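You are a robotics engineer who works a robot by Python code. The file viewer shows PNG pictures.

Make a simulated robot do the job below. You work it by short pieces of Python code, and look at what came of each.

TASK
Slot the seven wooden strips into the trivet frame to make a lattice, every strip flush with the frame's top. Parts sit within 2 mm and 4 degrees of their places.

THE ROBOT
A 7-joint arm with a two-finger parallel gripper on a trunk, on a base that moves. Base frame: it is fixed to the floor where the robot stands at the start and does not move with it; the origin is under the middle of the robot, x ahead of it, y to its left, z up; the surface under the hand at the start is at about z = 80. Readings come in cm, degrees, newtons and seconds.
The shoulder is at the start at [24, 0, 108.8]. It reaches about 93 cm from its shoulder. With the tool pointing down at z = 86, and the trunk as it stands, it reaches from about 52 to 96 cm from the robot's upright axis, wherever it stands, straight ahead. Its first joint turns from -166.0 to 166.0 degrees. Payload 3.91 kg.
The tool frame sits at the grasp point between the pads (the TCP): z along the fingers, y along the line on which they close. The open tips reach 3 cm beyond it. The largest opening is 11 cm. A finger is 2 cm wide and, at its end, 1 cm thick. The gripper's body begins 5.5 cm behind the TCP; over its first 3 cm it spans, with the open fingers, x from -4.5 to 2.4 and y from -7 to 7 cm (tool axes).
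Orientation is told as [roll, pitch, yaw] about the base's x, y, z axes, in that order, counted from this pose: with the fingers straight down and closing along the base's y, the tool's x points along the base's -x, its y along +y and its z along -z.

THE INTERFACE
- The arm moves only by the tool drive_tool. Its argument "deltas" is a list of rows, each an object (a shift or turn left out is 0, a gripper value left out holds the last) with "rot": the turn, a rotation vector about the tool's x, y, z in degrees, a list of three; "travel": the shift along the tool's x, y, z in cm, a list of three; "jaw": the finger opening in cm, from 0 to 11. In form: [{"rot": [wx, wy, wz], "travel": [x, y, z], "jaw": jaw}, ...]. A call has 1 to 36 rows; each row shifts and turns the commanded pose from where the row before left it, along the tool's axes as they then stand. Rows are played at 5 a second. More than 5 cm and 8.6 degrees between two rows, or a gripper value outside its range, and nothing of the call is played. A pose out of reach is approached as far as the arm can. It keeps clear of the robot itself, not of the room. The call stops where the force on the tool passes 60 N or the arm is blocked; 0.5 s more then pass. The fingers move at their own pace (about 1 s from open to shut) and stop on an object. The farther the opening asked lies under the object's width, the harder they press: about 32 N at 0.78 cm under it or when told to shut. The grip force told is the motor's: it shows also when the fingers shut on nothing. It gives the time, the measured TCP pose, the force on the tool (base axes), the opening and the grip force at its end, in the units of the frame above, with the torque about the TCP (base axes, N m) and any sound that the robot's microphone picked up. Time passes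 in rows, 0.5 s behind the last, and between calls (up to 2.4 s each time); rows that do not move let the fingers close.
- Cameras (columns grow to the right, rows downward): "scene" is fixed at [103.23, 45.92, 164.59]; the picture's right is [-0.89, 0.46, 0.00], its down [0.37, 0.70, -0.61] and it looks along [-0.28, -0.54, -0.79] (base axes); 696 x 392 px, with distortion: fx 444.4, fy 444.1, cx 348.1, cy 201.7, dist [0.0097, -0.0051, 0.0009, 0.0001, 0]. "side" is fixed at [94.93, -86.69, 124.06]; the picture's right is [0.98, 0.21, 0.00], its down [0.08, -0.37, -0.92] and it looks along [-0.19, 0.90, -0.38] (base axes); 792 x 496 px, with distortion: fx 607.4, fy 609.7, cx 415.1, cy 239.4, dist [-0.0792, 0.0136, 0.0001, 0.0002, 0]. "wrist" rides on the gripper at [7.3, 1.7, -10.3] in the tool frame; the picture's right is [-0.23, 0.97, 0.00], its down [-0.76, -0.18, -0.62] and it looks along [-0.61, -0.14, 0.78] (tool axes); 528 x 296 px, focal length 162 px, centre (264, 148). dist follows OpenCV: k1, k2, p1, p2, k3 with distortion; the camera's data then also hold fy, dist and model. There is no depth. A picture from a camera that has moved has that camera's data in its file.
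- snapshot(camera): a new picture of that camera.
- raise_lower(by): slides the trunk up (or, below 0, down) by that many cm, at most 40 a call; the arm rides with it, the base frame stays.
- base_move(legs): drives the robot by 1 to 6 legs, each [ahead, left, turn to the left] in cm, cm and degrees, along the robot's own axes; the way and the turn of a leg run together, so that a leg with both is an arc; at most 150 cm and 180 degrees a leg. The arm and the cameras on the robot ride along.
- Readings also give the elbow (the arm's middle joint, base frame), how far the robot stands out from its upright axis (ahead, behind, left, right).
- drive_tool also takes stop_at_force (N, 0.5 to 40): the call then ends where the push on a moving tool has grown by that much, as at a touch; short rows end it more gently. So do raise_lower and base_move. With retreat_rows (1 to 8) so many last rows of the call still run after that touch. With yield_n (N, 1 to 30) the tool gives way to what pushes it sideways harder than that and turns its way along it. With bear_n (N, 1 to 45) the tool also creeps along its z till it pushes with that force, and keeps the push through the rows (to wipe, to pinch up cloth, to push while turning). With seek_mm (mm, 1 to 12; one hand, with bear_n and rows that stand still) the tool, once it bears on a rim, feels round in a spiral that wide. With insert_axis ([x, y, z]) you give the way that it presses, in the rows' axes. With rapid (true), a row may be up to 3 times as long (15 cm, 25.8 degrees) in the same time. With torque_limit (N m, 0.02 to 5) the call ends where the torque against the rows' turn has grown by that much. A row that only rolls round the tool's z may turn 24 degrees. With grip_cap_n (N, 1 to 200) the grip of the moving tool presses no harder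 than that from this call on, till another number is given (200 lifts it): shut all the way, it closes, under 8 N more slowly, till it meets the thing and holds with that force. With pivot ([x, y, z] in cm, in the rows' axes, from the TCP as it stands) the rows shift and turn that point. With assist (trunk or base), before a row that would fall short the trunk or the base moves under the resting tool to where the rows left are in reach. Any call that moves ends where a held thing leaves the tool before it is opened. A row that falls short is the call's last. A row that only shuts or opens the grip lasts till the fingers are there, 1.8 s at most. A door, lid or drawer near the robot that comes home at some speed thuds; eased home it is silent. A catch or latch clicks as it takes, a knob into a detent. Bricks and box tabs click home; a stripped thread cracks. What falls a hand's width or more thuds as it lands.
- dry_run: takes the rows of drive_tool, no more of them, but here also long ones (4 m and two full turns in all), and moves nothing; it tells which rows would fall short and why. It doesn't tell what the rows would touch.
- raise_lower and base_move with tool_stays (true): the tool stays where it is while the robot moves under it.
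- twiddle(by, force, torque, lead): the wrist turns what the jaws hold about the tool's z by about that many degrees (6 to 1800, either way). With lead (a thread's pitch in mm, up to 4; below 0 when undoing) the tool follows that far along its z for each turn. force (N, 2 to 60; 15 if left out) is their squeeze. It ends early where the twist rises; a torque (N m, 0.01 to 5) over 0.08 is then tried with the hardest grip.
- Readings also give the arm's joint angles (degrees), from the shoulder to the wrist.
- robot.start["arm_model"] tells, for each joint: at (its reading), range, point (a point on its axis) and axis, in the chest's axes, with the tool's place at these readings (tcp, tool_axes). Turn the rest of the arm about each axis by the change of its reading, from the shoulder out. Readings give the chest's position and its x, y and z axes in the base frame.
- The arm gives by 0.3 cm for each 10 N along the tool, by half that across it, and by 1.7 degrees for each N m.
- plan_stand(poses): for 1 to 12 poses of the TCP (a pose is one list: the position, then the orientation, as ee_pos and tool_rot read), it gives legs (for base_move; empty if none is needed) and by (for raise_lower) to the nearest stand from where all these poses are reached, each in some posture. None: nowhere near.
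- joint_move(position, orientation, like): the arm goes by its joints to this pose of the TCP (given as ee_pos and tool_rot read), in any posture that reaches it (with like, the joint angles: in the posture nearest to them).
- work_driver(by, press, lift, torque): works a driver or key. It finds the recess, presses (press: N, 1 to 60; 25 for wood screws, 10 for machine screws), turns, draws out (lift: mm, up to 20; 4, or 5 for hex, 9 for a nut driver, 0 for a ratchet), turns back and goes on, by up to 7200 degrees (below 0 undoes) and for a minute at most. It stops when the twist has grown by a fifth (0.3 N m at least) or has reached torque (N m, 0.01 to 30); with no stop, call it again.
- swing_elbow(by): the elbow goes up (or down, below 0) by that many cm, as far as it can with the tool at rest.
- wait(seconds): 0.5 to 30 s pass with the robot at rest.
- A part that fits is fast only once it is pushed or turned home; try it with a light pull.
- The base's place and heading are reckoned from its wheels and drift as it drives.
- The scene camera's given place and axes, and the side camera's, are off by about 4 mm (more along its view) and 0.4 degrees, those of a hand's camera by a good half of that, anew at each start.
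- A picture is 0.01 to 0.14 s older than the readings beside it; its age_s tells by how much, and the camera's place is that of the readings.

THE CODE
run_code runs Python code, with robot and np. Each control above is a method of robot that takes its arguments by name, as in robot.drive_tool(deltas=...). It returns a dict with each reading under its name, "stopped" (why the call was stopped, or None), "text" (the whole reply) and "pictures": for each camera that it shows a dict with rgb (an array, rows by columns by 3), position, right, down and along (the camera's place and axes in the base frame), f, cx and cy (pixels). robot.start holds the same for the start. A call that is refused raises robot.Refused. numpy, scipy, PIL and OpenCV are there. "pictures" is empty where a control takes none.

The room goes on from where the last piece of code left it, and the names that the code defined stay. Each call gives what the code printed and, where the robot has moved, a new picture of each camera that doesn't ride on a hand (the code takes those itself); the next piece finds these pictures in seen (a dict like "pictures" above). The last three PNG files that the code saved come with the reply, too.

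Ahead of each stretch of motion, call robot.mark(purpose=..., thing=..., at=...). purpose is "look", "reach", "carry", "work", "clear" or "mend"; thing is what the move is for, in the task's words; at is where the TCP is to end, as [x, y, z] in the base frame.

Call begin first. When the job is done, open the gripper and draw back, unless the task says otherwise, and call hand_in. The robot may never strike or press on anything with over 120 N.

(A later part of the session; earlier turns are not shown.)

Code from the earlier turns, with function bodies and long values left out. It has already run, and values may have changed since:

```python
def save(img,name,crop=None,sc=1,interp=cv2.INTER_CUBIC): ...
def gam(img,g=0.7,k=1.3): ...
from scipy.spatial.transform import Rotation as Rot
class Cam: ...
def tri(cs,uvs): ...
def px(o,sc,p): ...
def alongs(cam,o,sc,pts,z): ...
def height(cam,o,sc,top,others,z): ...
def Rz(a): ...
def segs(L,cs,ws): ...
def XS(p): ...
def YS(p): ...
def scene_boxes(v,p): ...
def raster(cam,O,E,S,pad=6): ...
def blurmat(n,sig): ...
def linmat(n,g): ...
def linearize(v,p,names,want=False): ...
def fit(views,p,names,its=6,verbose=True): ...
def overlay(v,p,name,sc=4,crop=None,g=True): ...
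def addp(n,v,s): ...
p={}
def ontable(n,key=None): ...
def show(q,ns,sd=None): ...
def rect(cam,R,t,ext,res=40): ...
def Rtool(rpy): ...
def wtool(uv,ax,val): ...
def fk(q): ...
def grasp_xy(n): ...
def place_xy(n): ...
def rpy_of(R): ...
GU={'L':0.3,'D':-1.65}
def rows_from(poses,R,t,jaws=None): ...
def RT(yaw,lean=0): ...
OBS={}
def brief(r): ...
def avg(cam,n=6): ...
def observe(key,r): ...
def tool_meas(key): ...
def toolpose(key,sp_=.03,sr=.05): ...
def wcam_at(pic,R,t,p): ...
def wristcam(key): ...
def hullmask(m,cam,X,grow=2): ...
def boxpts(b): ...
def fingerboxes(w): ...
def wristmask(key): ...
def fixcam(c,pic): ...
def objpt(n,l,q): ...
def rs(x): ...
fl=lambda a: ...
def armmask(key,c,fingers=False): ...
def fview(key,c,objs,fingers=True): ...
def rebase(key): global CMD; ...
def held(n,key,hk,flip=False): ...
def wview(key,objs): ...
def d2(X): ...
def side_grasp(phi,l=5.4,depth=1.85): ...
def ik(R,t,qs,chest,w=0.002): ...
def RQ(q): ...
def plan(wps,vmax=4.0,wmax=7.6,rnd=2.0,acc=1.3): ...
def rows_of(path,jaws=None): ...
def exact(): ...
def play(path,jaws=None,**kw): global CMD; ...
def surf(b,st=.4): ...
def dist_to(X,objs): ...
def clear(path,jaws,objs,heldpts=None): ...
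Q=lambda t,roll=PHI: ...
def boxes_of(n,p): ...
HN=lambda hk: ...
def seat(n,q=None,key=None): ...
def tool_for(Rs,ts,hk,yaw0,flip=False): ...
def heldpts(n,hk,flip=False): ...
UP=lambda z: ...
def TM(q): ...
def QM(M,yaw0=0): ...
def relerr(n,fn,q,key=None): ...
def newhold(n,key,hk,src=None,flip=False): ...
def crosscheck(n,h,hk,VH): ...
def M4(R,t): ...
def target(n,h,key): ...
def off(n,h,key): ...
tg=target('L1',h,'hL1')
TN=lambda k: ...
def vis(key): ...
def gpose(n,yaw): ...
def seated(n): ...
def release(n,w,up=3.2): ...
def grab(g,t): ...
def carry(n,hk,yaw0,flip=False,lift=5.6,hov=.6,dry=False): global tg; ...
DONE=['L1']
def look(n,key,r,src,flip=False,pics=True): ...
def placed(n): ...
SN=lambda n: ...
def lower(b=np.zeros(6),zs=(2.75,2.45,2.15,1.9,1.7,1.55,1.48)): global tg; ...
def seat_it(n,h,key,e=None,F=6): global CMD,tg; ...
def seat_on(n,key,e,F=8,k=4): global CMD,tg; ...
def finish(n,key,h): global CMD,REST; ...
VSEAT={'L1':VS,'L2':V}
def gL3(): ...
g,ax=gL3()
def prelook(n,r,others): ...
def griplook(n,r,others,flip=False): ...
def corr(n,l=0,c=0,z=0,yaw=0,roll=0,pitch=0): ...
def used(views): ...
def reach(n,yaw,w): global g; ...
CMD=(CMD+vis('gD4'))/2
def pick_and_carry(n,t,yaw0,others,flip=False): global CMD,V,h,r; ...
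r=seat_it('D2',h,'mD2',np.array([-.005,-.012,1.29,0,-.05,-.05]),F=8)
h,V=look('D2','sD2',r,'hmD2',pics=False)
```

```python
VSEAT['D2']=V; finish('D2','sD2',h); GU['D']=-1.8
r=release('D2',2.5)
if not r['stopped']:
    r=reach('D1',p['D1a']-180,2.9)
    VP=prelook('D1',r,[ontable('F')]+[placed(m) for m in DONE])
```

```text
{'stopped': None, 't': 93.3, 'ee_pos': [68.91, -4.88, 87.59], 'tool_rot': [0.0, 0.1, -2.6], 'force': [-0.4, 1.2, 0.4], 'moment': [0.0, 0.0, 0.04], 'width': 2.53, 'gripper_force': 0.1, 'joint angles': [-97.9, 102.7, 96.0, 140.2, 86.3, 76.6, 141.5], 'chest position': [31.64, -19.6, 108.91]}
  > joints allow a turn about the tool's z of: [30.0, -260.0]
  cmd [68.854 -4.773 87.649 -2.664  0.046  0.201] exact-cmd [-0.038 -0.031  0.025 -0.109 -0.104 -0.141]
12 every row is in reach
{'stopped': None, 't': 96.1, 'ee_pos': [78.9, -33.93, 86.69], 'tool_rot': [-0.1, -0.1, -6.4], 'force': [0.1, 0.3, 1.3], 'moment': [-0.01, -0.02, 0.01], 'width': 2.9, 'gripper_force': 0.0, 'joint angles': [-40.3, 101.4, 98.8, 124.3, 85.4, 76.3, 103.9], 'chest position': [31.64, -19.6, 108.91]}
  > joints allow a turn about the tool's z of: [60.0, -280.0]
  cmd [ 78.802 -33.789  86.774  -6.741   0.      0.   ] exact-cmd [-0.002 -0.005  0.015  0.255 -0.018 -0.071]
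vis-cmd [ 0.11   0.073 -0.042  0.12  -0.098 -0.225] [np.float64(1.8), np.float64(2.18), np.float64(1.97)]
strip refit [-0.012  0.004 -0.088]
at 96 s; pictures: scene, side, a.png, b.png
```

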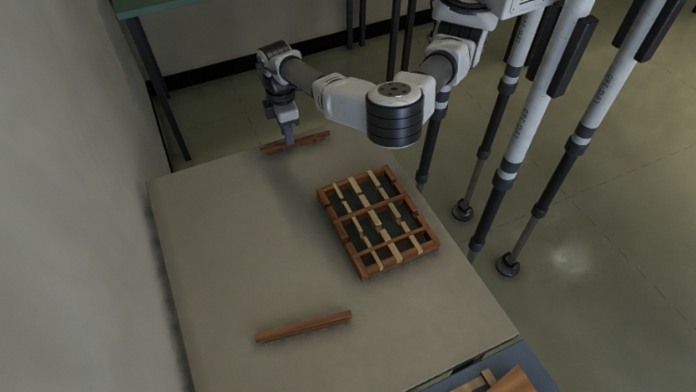

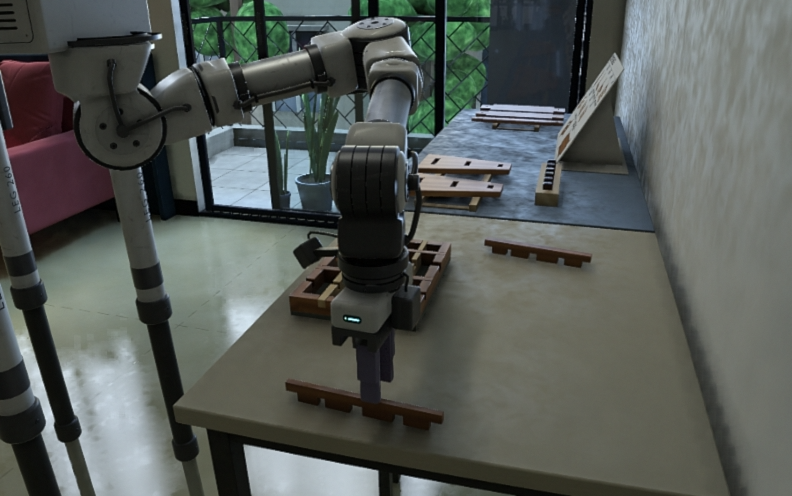

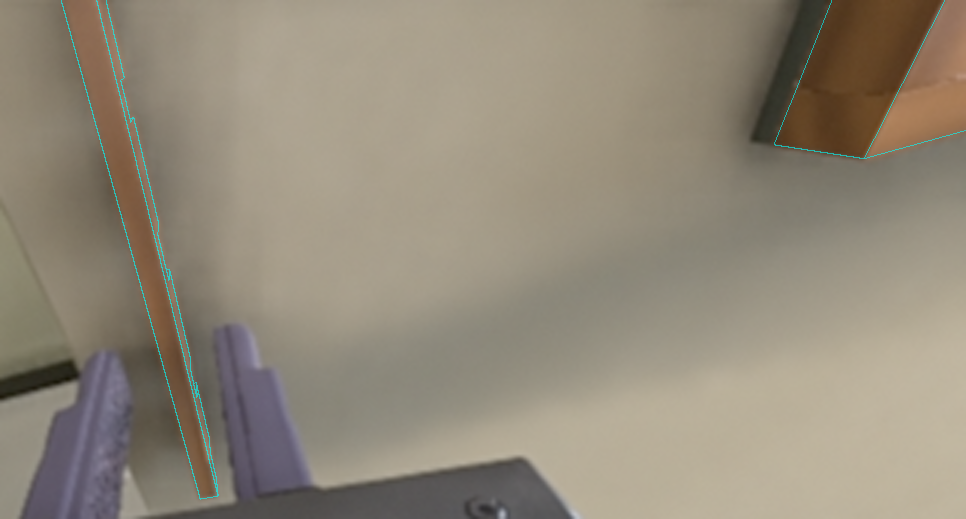

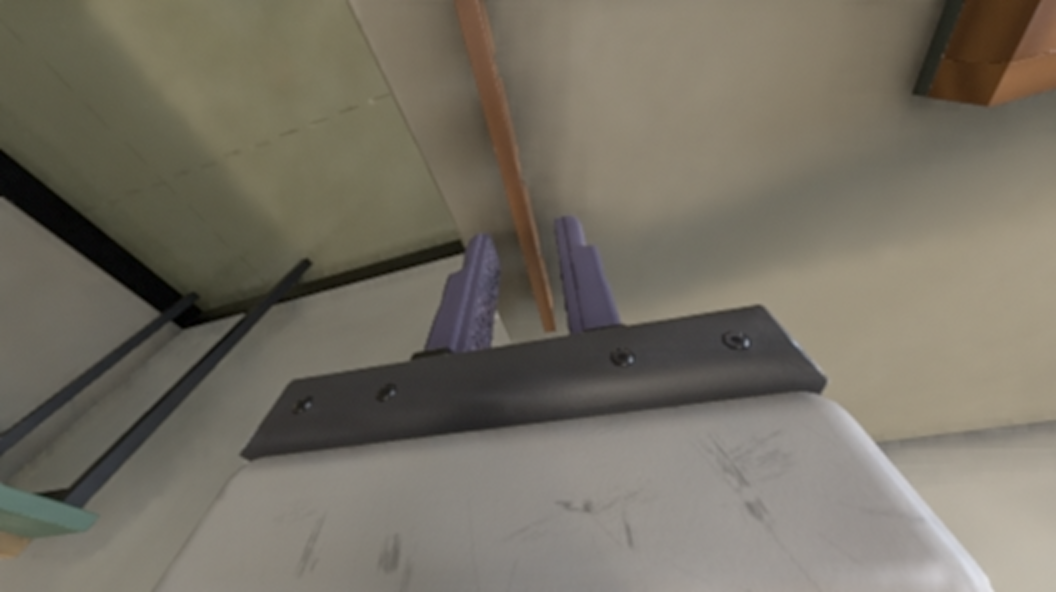

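```python
pick_and_carry('D1',.8,177.4,[ontable('F')],flip=True)
```

```text
{'stopped': None, 't': 98.5, 'ee_pos': [78.76, -33.82, 83.63], 'tool_rot': [-0.1, -0.2, -7.0], 'force': [0.1, -0.4, -0.2], 'moment': [0.01, 0.02, 0.0], 'width': 0.73, 'gripper_force': 32.4, 'joint angles': [-39.2, 99.2, 102.8, 123.9, 89.5, 74.2, 103.4], 'chest position': [31.64, -19.6, 108.91]}
  > mean force: [-0.1, 0.06, -0.2]
  > joints allow a turn about the tool's z of: [60.0, -270.0]
  cmd [ 78.802 -33.789  83.574  -6.741   0.      0.   ] exact-cmd [ 0.143 -0.087 -0.02  -0.274  0.006 -0.116]
hD1gx=1.886 hD1gy=0.003 hD1gz=-1.115 hD1gr0=-0.071 hD1gr1=-0.091 hD1gr2=0.181
vis-cmd [ 0.052 -0.002 -0.049 -0.312 -0.028 -0.143] [np.float64(1.65), np.float64(2.04), np.float64(1.85)]
33 every row is in reach
{'stopped': None, 't': 105.4, 'ee_pos': [68.35, -9.59, 87.3], 'tool_rot': [0.0, -0.1, 177.4], 'force': [0.6, -0.6, 0.4], 'moment': [0.02, 0.01, 0.0], 'width': 0.73, 'gripper_force': 32.3, 'joint angles': [-91.7, 106.7, 97.5, 144.5, 86.0, 72.2, -48.3], 'chest position': [31.58, -19.77, 108.93]}
  > joints allow a turn about the tool's z of: [220.0, -120.0]
  cmd [ 68.421  -9.435  87.454 177.376   0.     -0.143] exact-cmd [-0.226 -0.156 -0.009 -0.181  0.055 -0.068]
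rms [np.float64(3.62), np.float64(2.77), np.float64(3.04)]
hhD1x=1.809 hhD1y=0.028 hhD1z=-1.050 hhD1r0=-0.514 hhD1r1=-0.193 hhD1r2=-0.098
vis-cmd [-0.073 -0.039 -0.064 -0.13  -0.227 -0.13 ]
rel [-0.15  -0.014  2.893 -0.288  0.08  -0.227]
[0] [-0.008 -0.056  3.196 -0.069  0.141 -0.225] frame moved [0. 0. 0.]
[1, 2] [-0.139 -0.061  2.902 -0.296  0.008 -0.389] frame moved [-0.007  0.024  0.011]
at 105 s; pictures: scene, side, a.png, b.png, c.png
```

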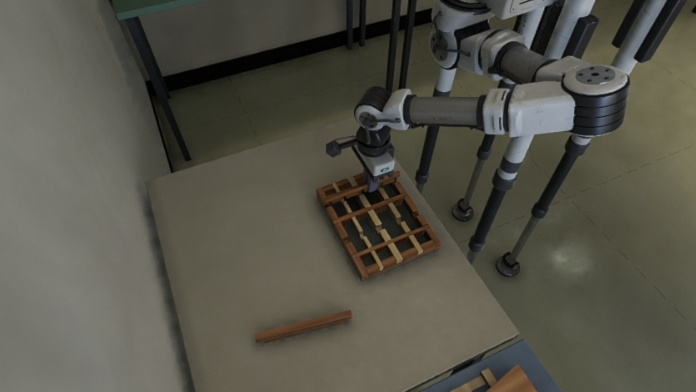

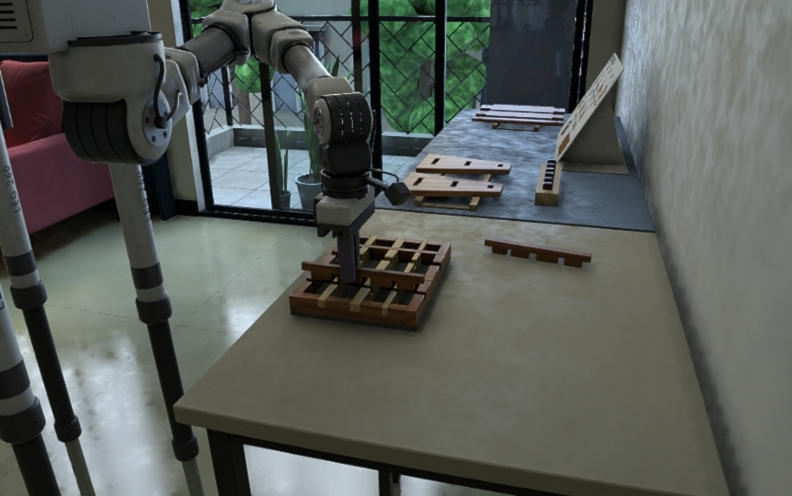

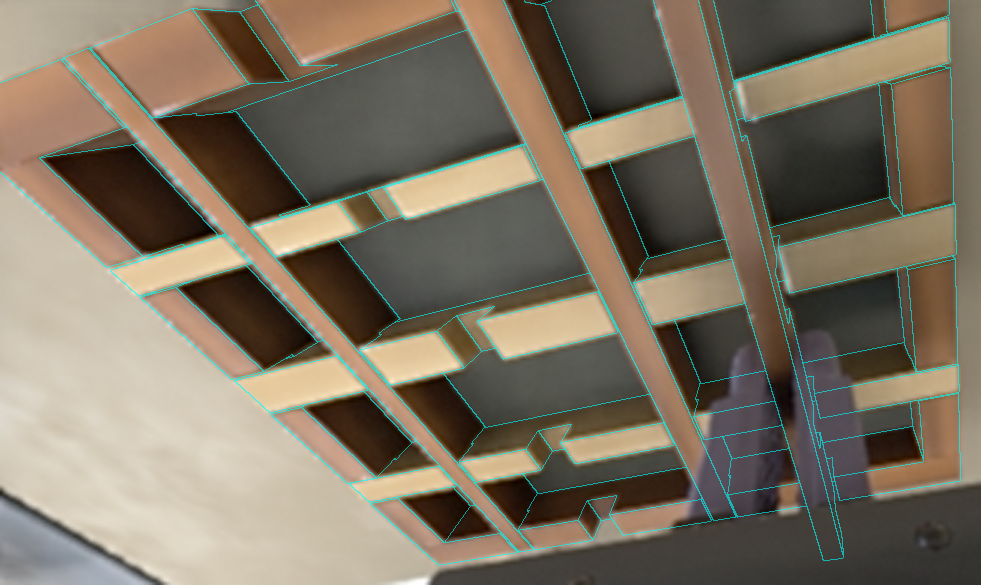

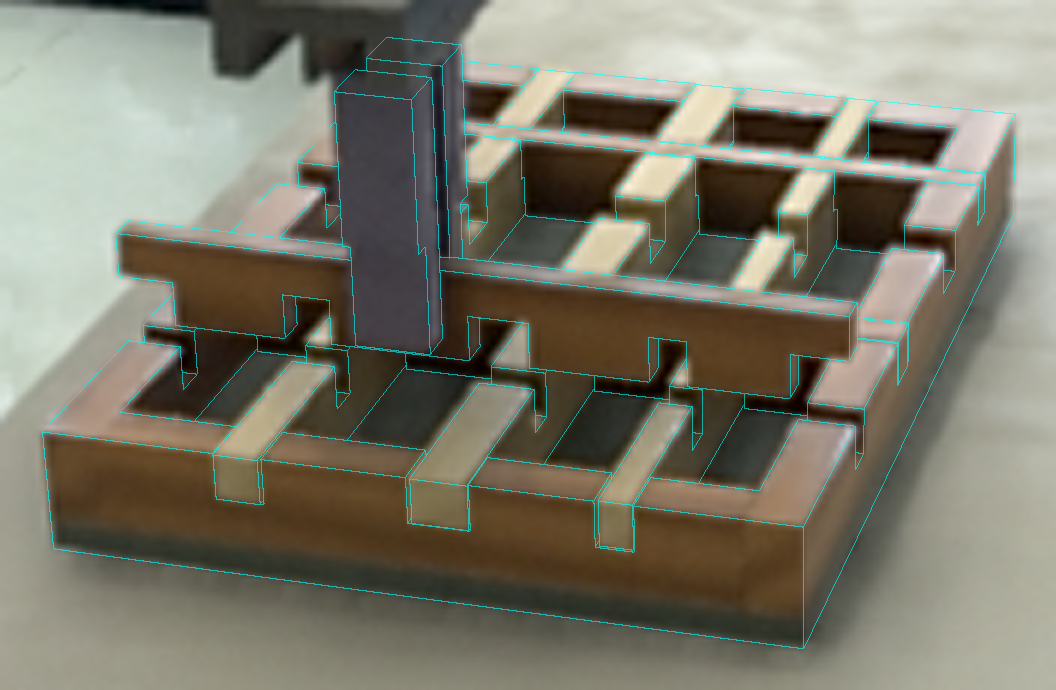

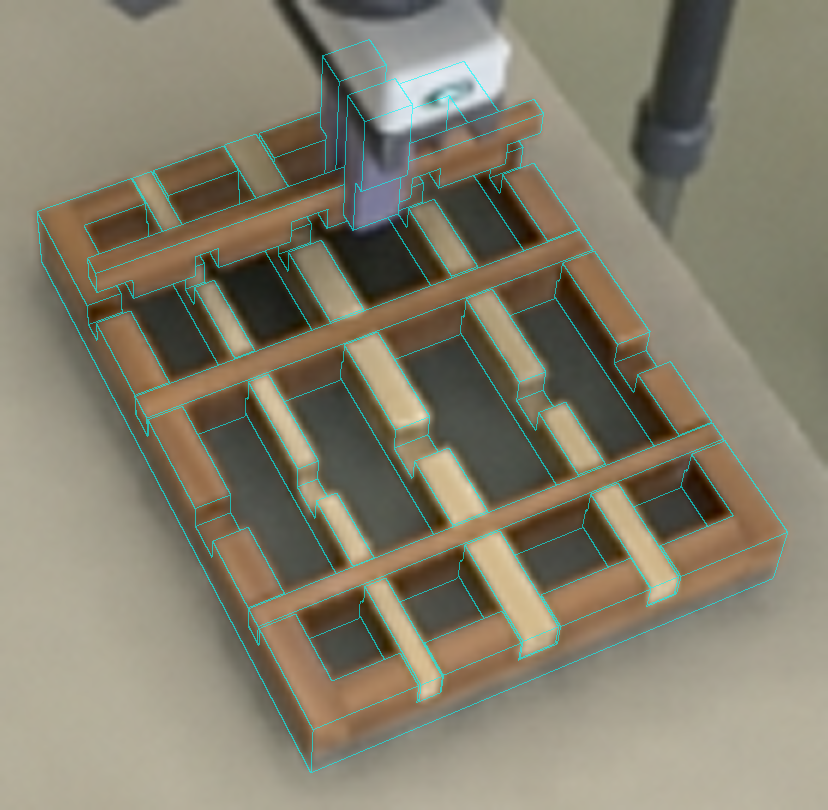

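```python
r=lower(corr('D1',-.12,-.02,-.06,-.18,0,0),(2.8,2.65,2.45,2.15,1.85,1.6,1.45))
h,V=look('D1','mD1',r,'hhD1',flip=True)
```

```text
{'stopped': None, 't': 107.3, 'ee_pos': [68.42, -9.53, 86.02], 'tool_rot': [0.0, -0.1, 177.4], 'force': [-0.4, 0.6, -0.5], 'moment': [-0.01, -0.03, 0.02], 'width': 0.73, 'gripper_force': 32.4, 'joint angles': [-90.8, 105.7, 100.4, 144.1, 88.7, 71.4, -48.9], 'chest position': [31.58, -19.77, 108.93]}
  > joints allow a turn about the tool's z of: [220.0, -120.0]
  cmd [ 68.542  -9.421  86.011 177.556   0.     -0.143] exact-cmd [-0.181  0.084  0.01  -0.311  0.052 -0.027]
rms [np.float64(3.95), np.float64(2.84), np.float64(3.29)]
hmD1x=1.809 hmD1y=0.023 hmD1z=-1.052 hmD1r0=-0.107 hmD1r1=-0.160 hmD1r2=-0.035
vis-cmd [-0.058  0.069 -0.039 -0.316 -0.183 -0.113]
rel [-0.02   0.108  1.473  0.075  0.095 -0.171]
[0] [ 0.104  0.072  1.75   0.05  -0.109 -0.245] frame moved [0. 0. 0.]
[1, 2] [-0.015  0.064  1.48  -0.035  0.077 -0.219] frame moved [-0.009  0.025 -0.   ]
at 107 s; pictures: scene, side, a.png, b.png
```

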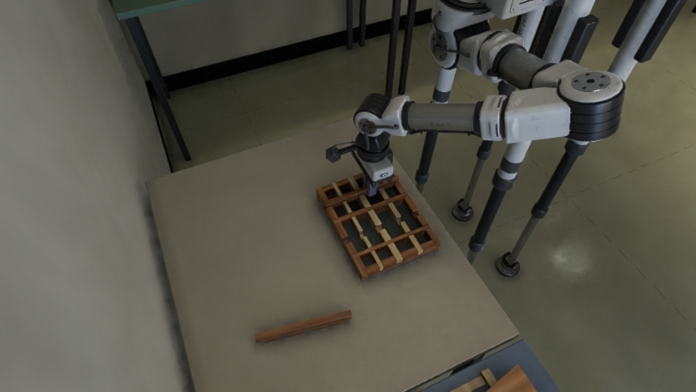

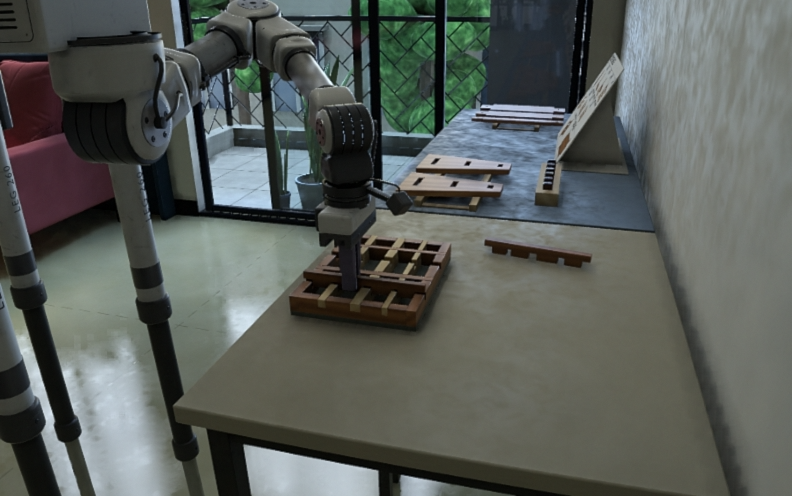

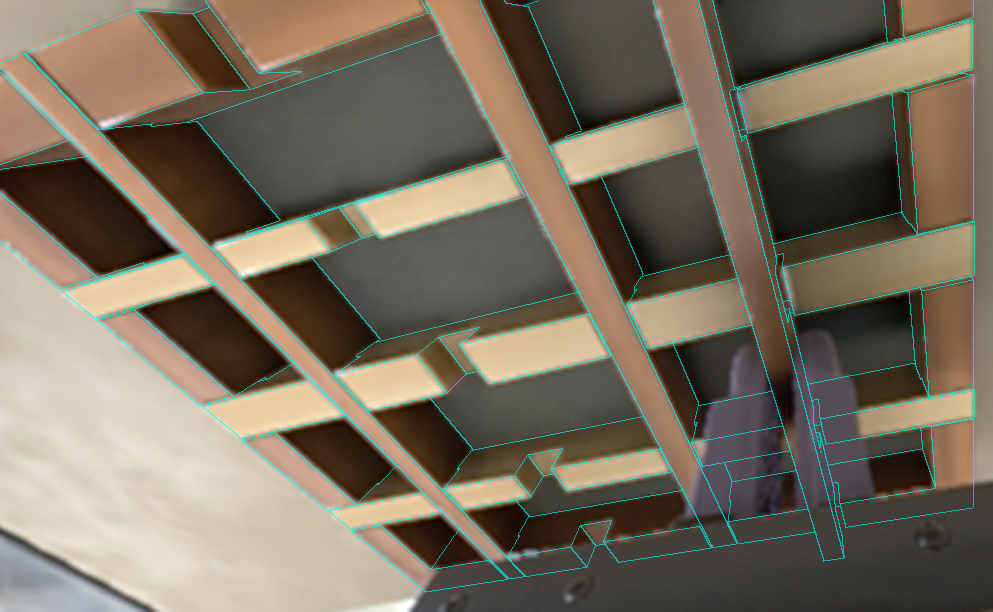

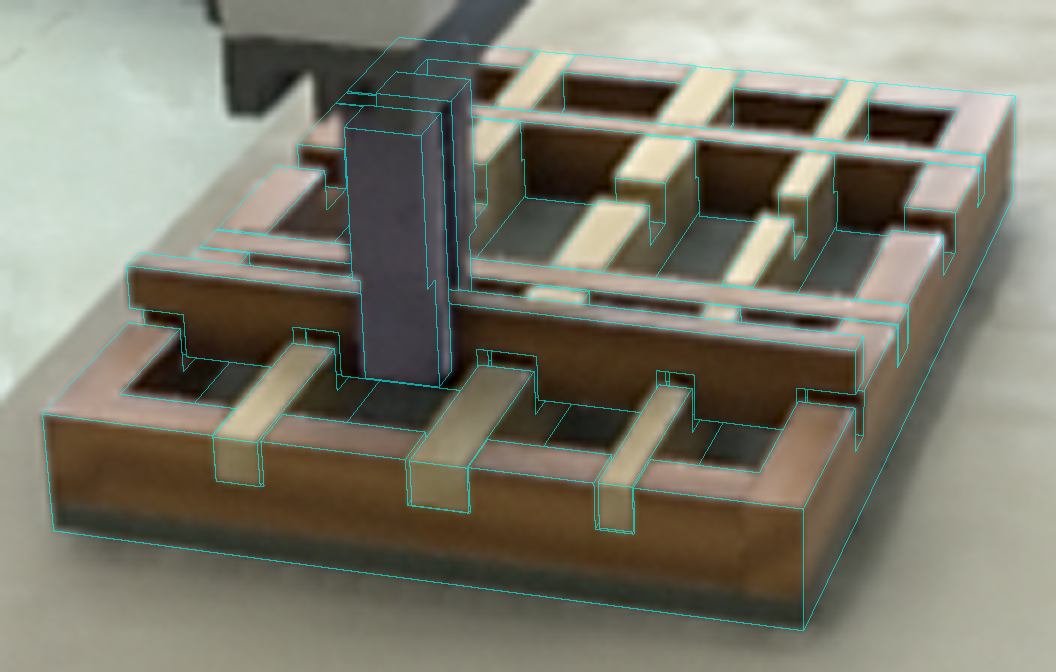

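```python
def seat_it(n,h,key,e,F=8):
    global CMD,tg
    S_=M4(*seat(n)); E=M4(Rot.from_rotvec(e[3:],degrees=True).as_matrix(),e[:3])
    CMD=vis(key); tg=QM(S_@np.linalg.inv(S_@E)@TM(CMD),CMD[3])
    return play(np.array([tg+UP(z) for z in np.r_[e[2]-.04,e[2]-.12,np.arange(e[2]-.26,-.65,-.2)]]),stop_at_force=F)
r=seat_it('D1',h,'mD1',np.array([-.015,.085,1.475,0,0,-.19]),F=8)
h,V=look('D1','sD1',r,'hmD1',flip=True,pics=False)
save(gam(OBS['sD1']['side']['rgb']),'c.png',(280,200,460,340),7)
```

```text
{'stopped': "stopped in row 12: the force on the tool changed by as much as was asked; the commanded pose now lies on the row's line, as far along as the tool got", 't': 110.2, 'ee_pos': [68.52, -9.65, 84.71], 'tool_rot': [0.0, -0.1, 177.8], 'force': [-1.1, 0.0, 1.1], 'moment': [-0.02, -0.08, -0.1], 'width': 0.73, 'gripper_force': 32.3, 'joint angles': [-89.7, 104.7, 103.1, 143.9, 91.6, 70.5, -50.4], 'chest position': [31.57, -19.77, 108.92]}
  > joints allow a turn about the tool's z of: [220.0, -120.0]
  > stopped in row 12: the force on the tool changed by as much as was asked; the commanded pose now lies on the row's line, as far along as the tool got
  cmd [ 68.494  -9.443  83.912 177.431  -0.183  -0.255] exact-cmd [-0.089 -0.111  0.692  0.17   0.245  0.13 ]
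rms [np.float64(4.0), np.float64(2.65), np.float64(3.33)]
hsD1x=1.817 hsD1y=0.001 hsD1z=-1.056 hsD1r0=0.020 hsD1r1=-0.087 hsD1r2=-0.047
vis-cmd [ 0.103  0.084 -0.076  0.061 -0.218 -0.059]
rel [ 0.02  -0.018  0.027  0.175  0.098  0.238]
[0] [ 0.015 -0.047  0.175  0.135 -0.874  0.166] frame moved [0. 0. 0.]
[1, 2] [ 0.034 -0.048  0.032 -0.056  0.065  0.139] frame moved [-0.005  0.022  0.018]
at 110 s; pictures: scene, side, c.png
```

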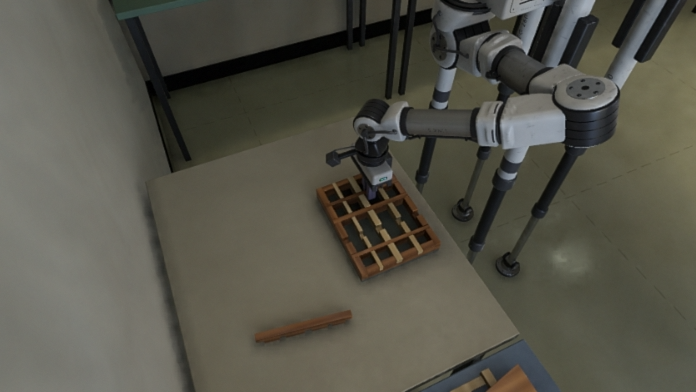

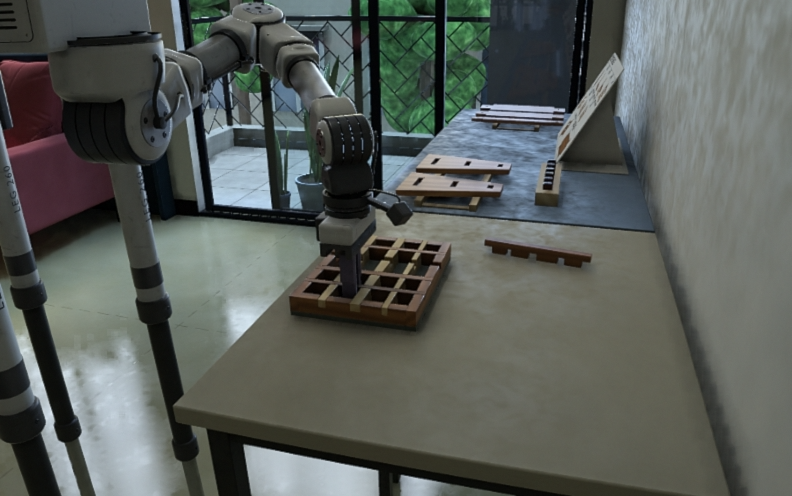

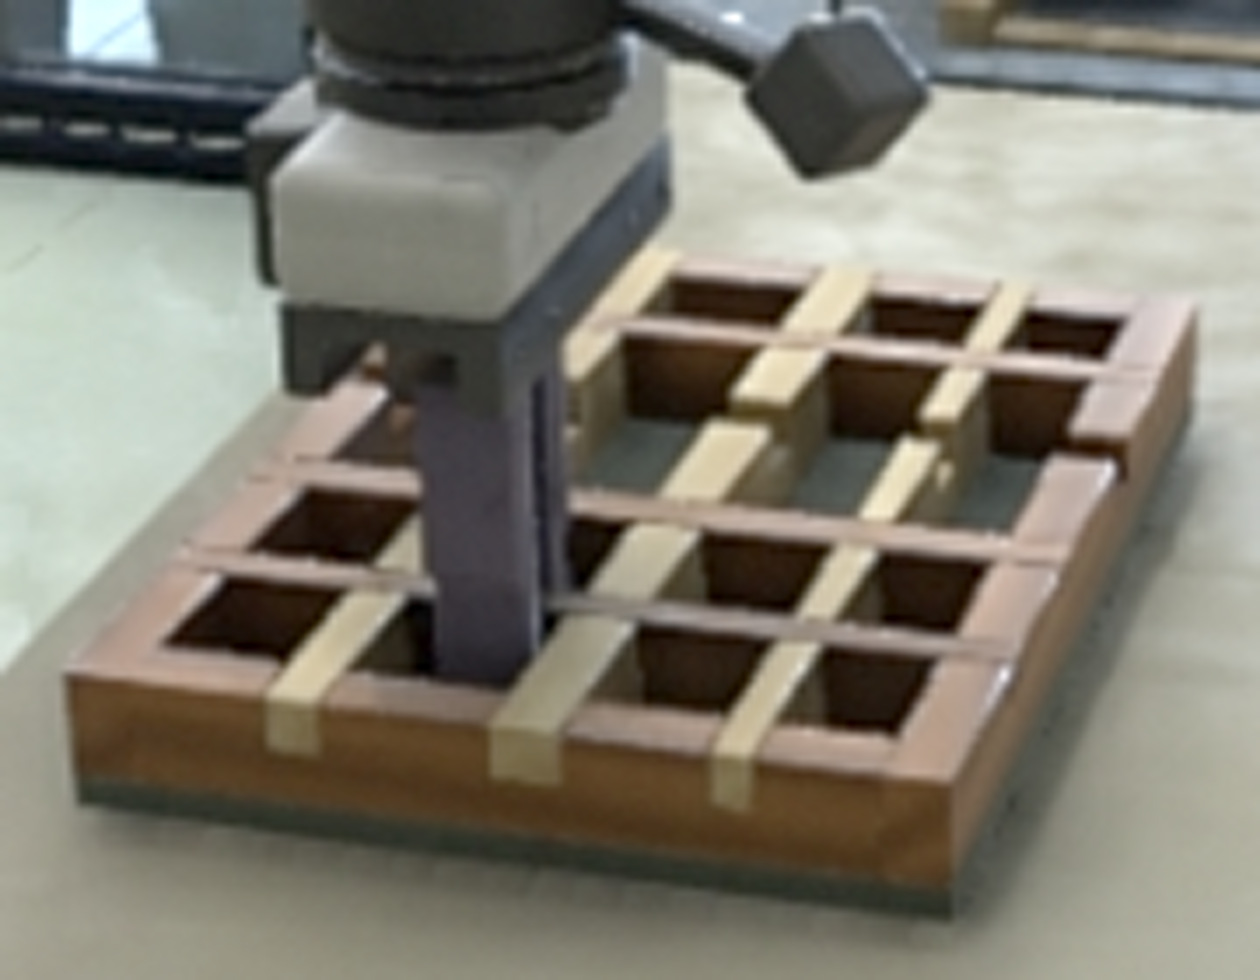

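```python
VSEAT['D1']=V; finish('D1','sD1',h); GU['D']=-1.85
r=release('D1',2.2)
if not r['stopped']:
    r=reach('D3',p['D3a'],3.4)
    VP=prelook('D3',r,[ontable('F')]+[placed(m) for m in DONE])
```

```text
{'stopped': None, 't': 111.7, 'ee_pos': [68.5, -9.58, 87.73], 'tool_rot': [0.0, -0.1, 177.8], 'force': [-0.8, 0.6, -0.3], 'moment': [-0.01, 0.0, 0.01], 'width': 2.23, 'gripper_force': 0.1, 'joint angles': [-91.7, 107.1, 97.1, 144.4, 85.5, 72.1, -48.6], 'chest position': [31.58, -19.77, 108.93]}
  > joints allow a turn about the tool's z of: [220.0, -120.0]
  cmd [ 68.509  -9.47   87.728 177.662  -0.155  -0.184] exact-cmd [-0.14   0.064 -0.02  -0.109  0.146  0.119]
14 every row is in reach
{'stopped': None, 't': 115.0, 'ee_pos': [96.98, 12.65, 86.74], 'tool_rot': [-0.1, -0.1, 167.7], 'force': [-0.3, -0.2, 0.3], 'moment': [0.0, -0.03, 0.01], 'width': 3.4, 'gripper_force': 0.1, 'joint angles': [-62.5, 96.0, 101.9, 66.0, 79.6, 81.7, 10.2], 'chest position': [31.57, -19.77, 108.93]}
  > joints allow a turn about the tool's z of: [160.0, -180.0]
  cmd [ 97.011  12.664  86.774 167.675   0.      0.   ] exact-cmd [-0.079  0.079  0.082 -0.099  0.057 -0.06 ]
vis-cmd [-0.018  0.153  0.011  0.03   0.016  0.003] [np.float64(3.11), np.float64(1.86), np.float64(3.22)]
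strip refit [ 0.007 -0.012  0.059]
at 115 s; pictures: scene, side, a.png, b.png
```

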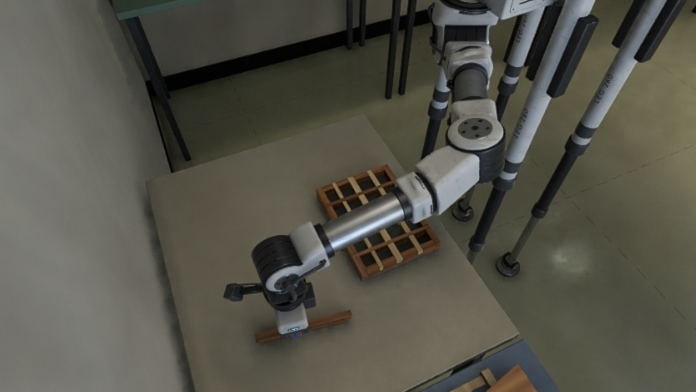

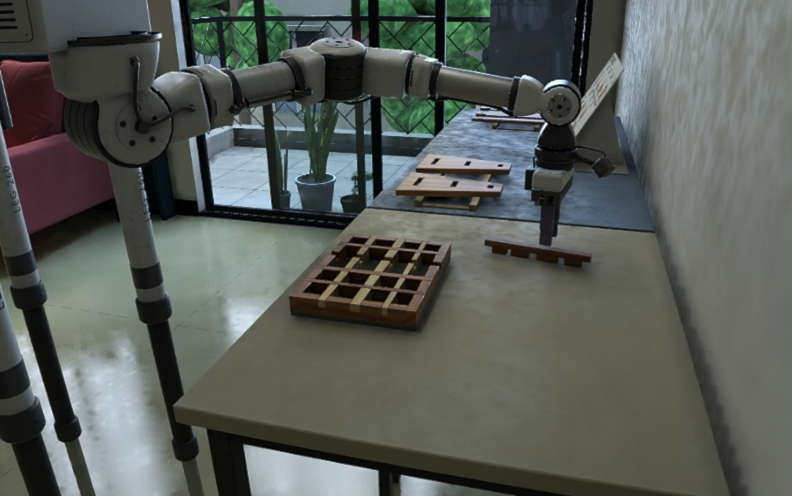

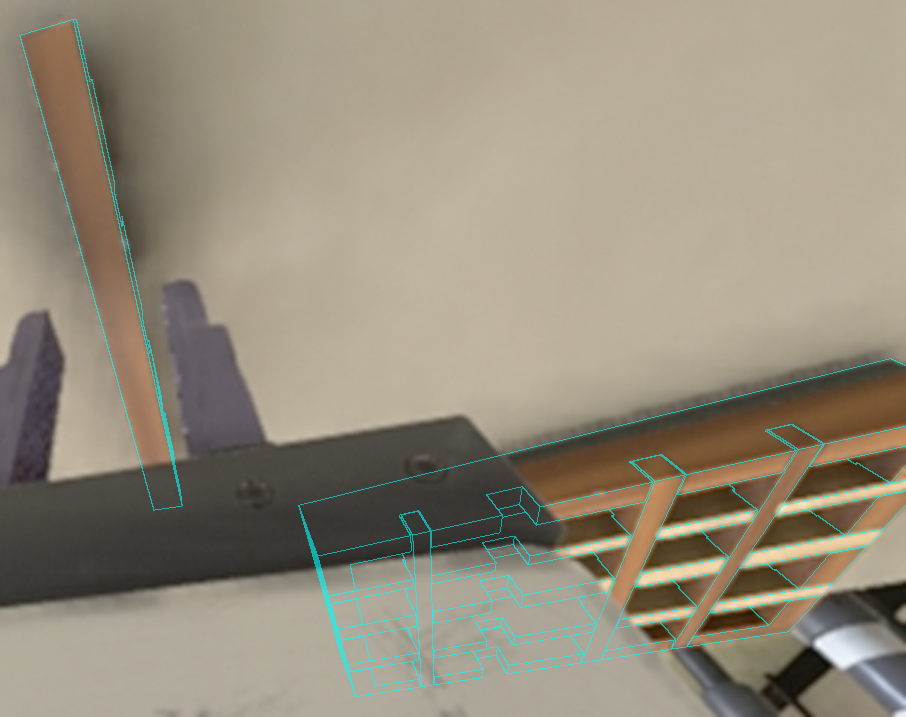

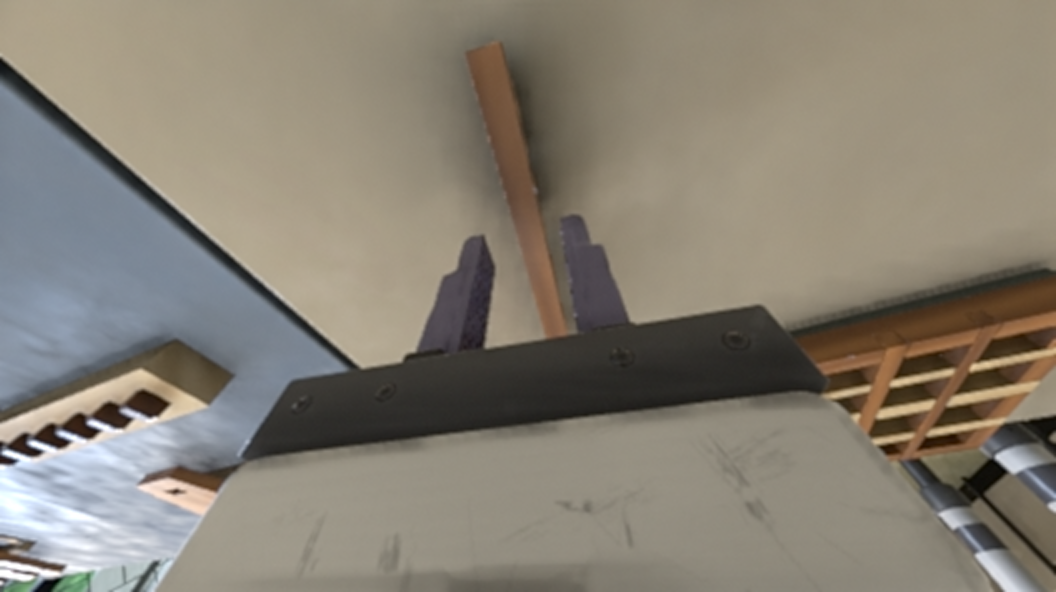

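```python
pick_and_carry('D3',1.4,-2.6,[ontable('F')]+[placed(m) for m in DONE])
```

```text
{'stopped': None, 't': 117.6, 'ee_pos': [96.85, 12.6, 83.5], 'tool_rot': [-0.1, 0.0, 167.7], 'force': [-0.3, -0.3, 0.9], 'moment': [0.01, 0.01, 0.02], 'width': 1.34, 'gripper_force': 32.3, 'joint angles': [-62.3, 93.5, 103.5, 66.0, 81.2, 79.2, 9.9], 'chest position': [31.58, -19.77, 108.93]}
  > mean force: [-0.01, 0.24, 0.08]
  > joints allow a turn about the tool's z of: [160.0, -180.0]
  cmd [ 97.011  12.664  83.574 167.675   0.      0.   ] exact-cmd [-0.123  0.076 -0.001 -0.13   0.037 -0.038]
hD3gx=1.750 hD3gy=0.009 hD3gz=-1.003 hD3gr0=0.156 hD3gr1=-0.016 hD3gr2=-0.033
vis-cmd [-0.088 -0.019 -0.122 -0.062 -0.01   0.045] [np.float64(3.03), np.float64(1.88), np.float64(2.71)]
30 every row is in reach
{'stopped': None, 't': 124.1, 'ee_pos': [69.0, 0.6, 87.34], 'tool_rot': [-0.1, 0.0, -2.4], 'force': [0.7, 0.0, 0.4], 'moment': [0.01, -0.04, -0.01], 'width': 1.34, 'gripper_force': 32.2, 'joint angles': [-103.6, 96.8, 94.6, 134.7, 88.3, 82.0, 151.7], 'chest position': [31.58, -19.77, 108.9]}
  > joints allow a turn about the tool's z of: [20.0, -320.0]
  cmd [69.027  0.864 87.378 -2.624  0.     0.045] exact-cmd [-0.037 -0.145 -0.085  0.194 -0.061 -0.051]
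rms [np.float64(3.39), np.float64(2.57), np.float64(3.03)]
hhD3x=1.775 hhD3y=0.002 hhD3z=-1.003 hhD3r0=0.361 hhD3r1=0.100 hhD3r2=-0.025
vis-cmd [-0.005 -0.088  0.016  0.14  -0.192 -0.043]
rel [ 0.026 -0.085  2.952  0.168  0.102  0.115]
[0] [ 0.017 -0.106  2.775  0.572  0.048  0.198] frame moved [0. 0. 0.]
[1, 2] [ 0.037 -0.101  2.949 -0.238  0.059  0.051] frame moved [-0.009  0.019  0.   ]
at 124 s; pictures: scene, side, a.png, b.png, c.png
```

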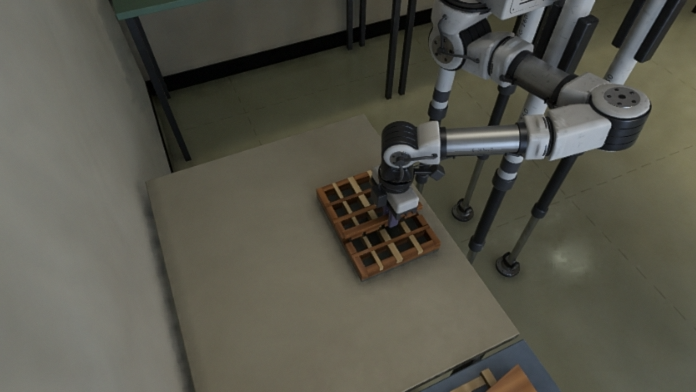

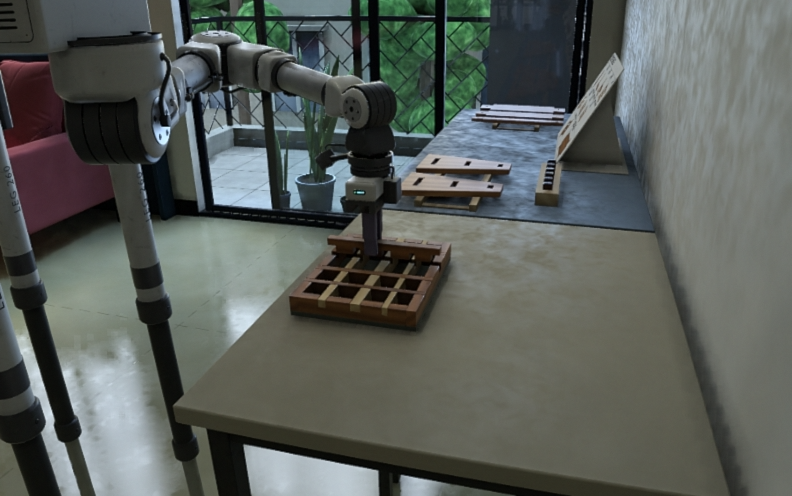

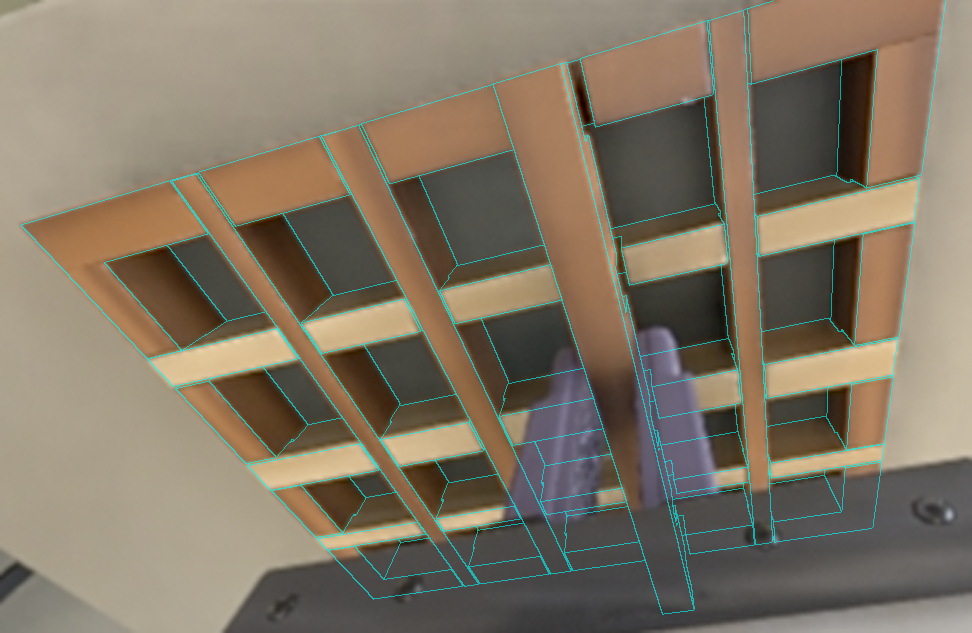

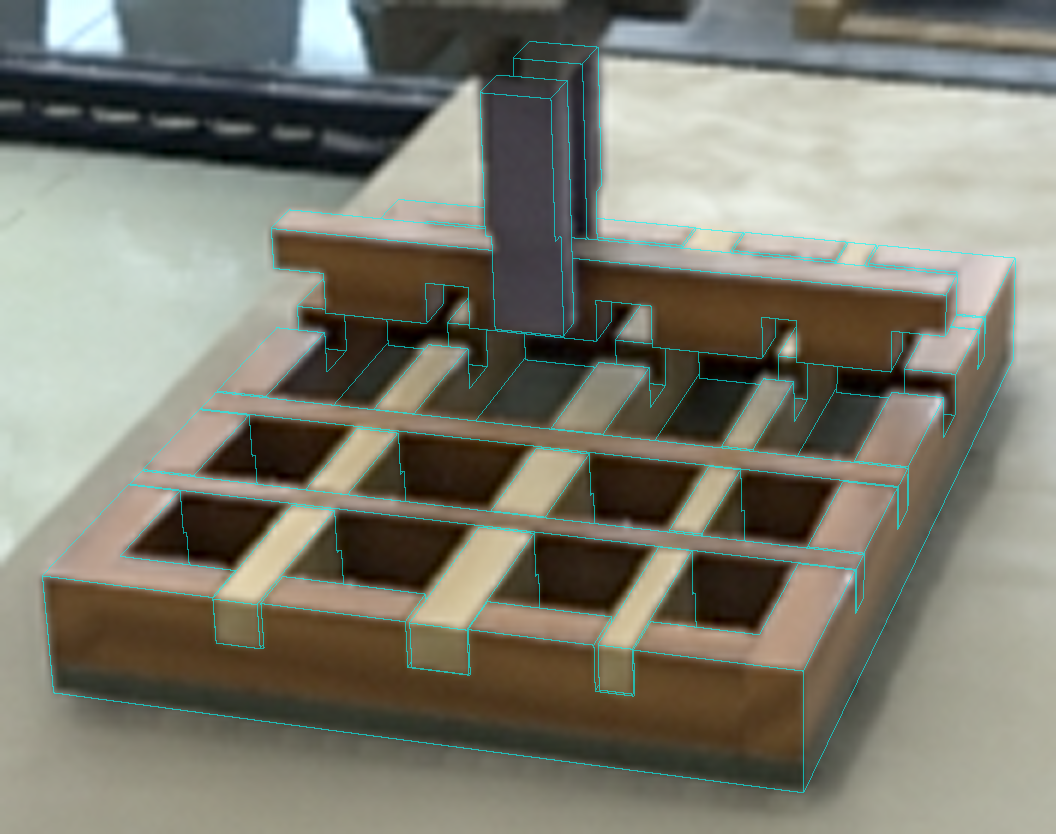

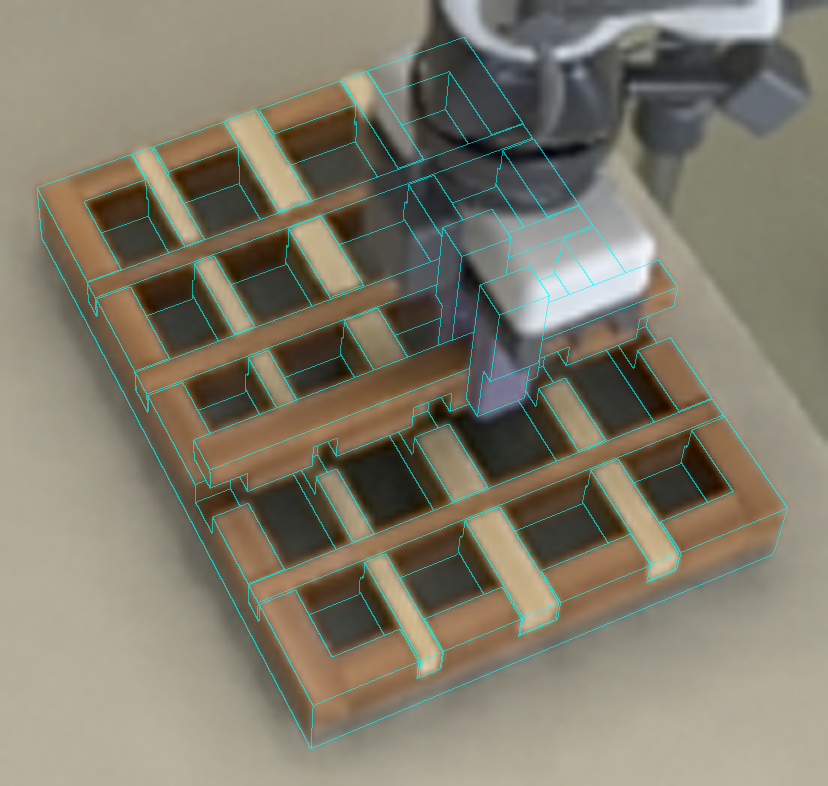

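```python
r=lower(corr('D3',.03,-.04,0,.08,0,0),(2.8,2.6,2.35,2.05,1.75,1.55,1.45))
h,V=look('D3','mD3',r,'hhD3',pics=False)
```

```text
{'stopped': None, 't': 125.8, 'ee_pos': [68.91, 0.78, 85.92], 'tool_rot': [-0.1, 0.1, -2.4], 'force': [0.6, 0.2, 0.5], 'moment': [0.0, 0.03, -0.02], 'width': 1.34, 'gripper_force': 32.1, 'joint angles': [-103.5, 95.8, 97.0, 134.6, 90.7, 80.9, 151.6], 'chest position': [31.58, -19.77, 108.9]}
  > joints allow a turn about the tool's z of: [20.0, -320.0]
  cmd [68.999  0.905 85.874 -2.704  0.     0.045] exact-cmd [-0.066 -0.146 -0.036  0.342 -0.056  0.062]
rms [np.float64(3.51), np.float64(2.75), np.float64(3.28)]
hmD3x=1.791 hmD3y=-0.003 hmD3z=-0.995 hmD3r0=0.133 hmD3r1=-0.077 hmD3r2=-0.092
vis-cmd [-0.074 -0.056 -0.015  0.243 -0.108  0.023]
rel [-0.06  -0.019  1.423  0.025 -0.009  0.071]
[0] [-0.068 -0.04   1.364  0.172 -1.11   0.129] frame moved [0. 0. 0.]
[1, 2] [-0.055 -0.035  1.42   0.02   0.033  0.143] frame moved [-0.006  0.025 -0.005]
at 126 s; pictures: scene, side
```

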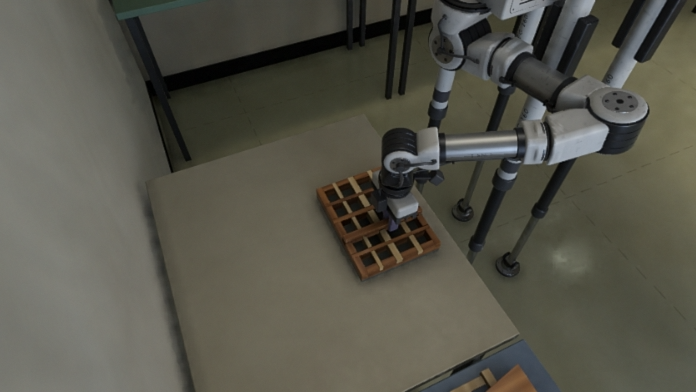

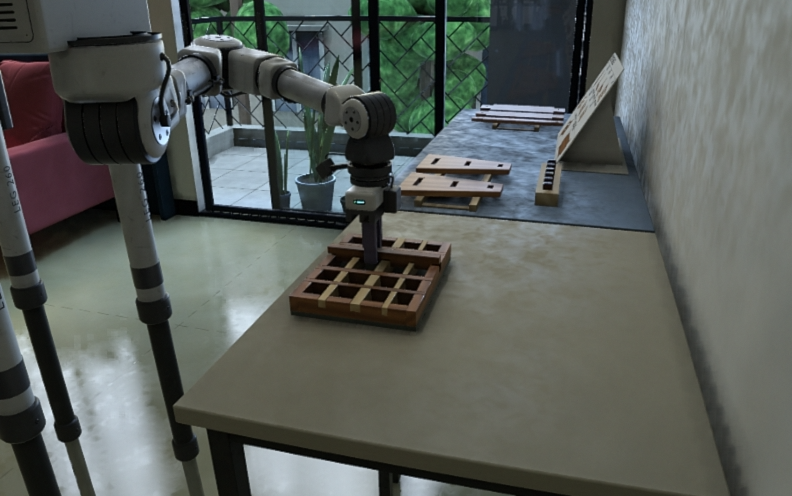

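```python
r=seat_it('D3',h,'mD3',np.array([-.052,-.022,1.42,0,0,.1]),F=8)
h,V=look('D3','sD3',r,'hmD3',pics=False)
save(gam(OBS['sD3']['side']['rgb']),'c.png',(280,200,460,340),7)
```

```text
{'stopped': "stopped in row 12: the force on the tool changed by as much as was asked; the commanded pose now lies on the row's line, as far along as the tool got", 't': 128.7, 'ee_pos': [69.04, 0.78, 84.51], 'tool_rot': [0.0, -0.1, -2.9], 'force': [-0.2, 0.0, 0.6], 'moment': [0.03, -0.03, 0.05], 'width': 1.34, 'gripper_force': 31.9, 'joint angles': [-103.0, 95.0, 99.1, 134.3, 92.8, 79.9, 151.7], 'chest position': [31.57, -19.77, 108.89]}
  > joints allow a turn about the tool's z of: [20.0, -320.0]
  > stopped in row 12: the force on the tool changed by as much as was asked; the commanded pose now lies on the row's line, as far along as the tool got
  cmd [68.978  0.872 83.799 -2.561 -0.108  0.068] exact-cmd [ 0.136 -0.201  0.615 -0.238  0.037 -0.003]
rms [np.float64(3.67), np.float64(2.53), np.float64(3.41)]
hsD3x=1.836 hsD3y=0.045 hsD3z=-1.006 hsD3r0=-0.070 hsD3r1=-0.075 hsD3r2=-0.018
vis-cmd [-0.094  0.161  0.059 -0.095 -0.     0.035]
rel [ 0.08   0.003  0.025 -0.141  0.025 -0.289]
[0] [ 0.153  0.019  0.074 -0.109  0.561 -0.387] frame moved [0. 0. 0.]
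[1, 2] [ 0.053 -0.021  0.024 -0.177  0.059 -0.228] frame moved [-0.001  0.029  0.022]
at 129 s; pictures: scene, side, c.png
```

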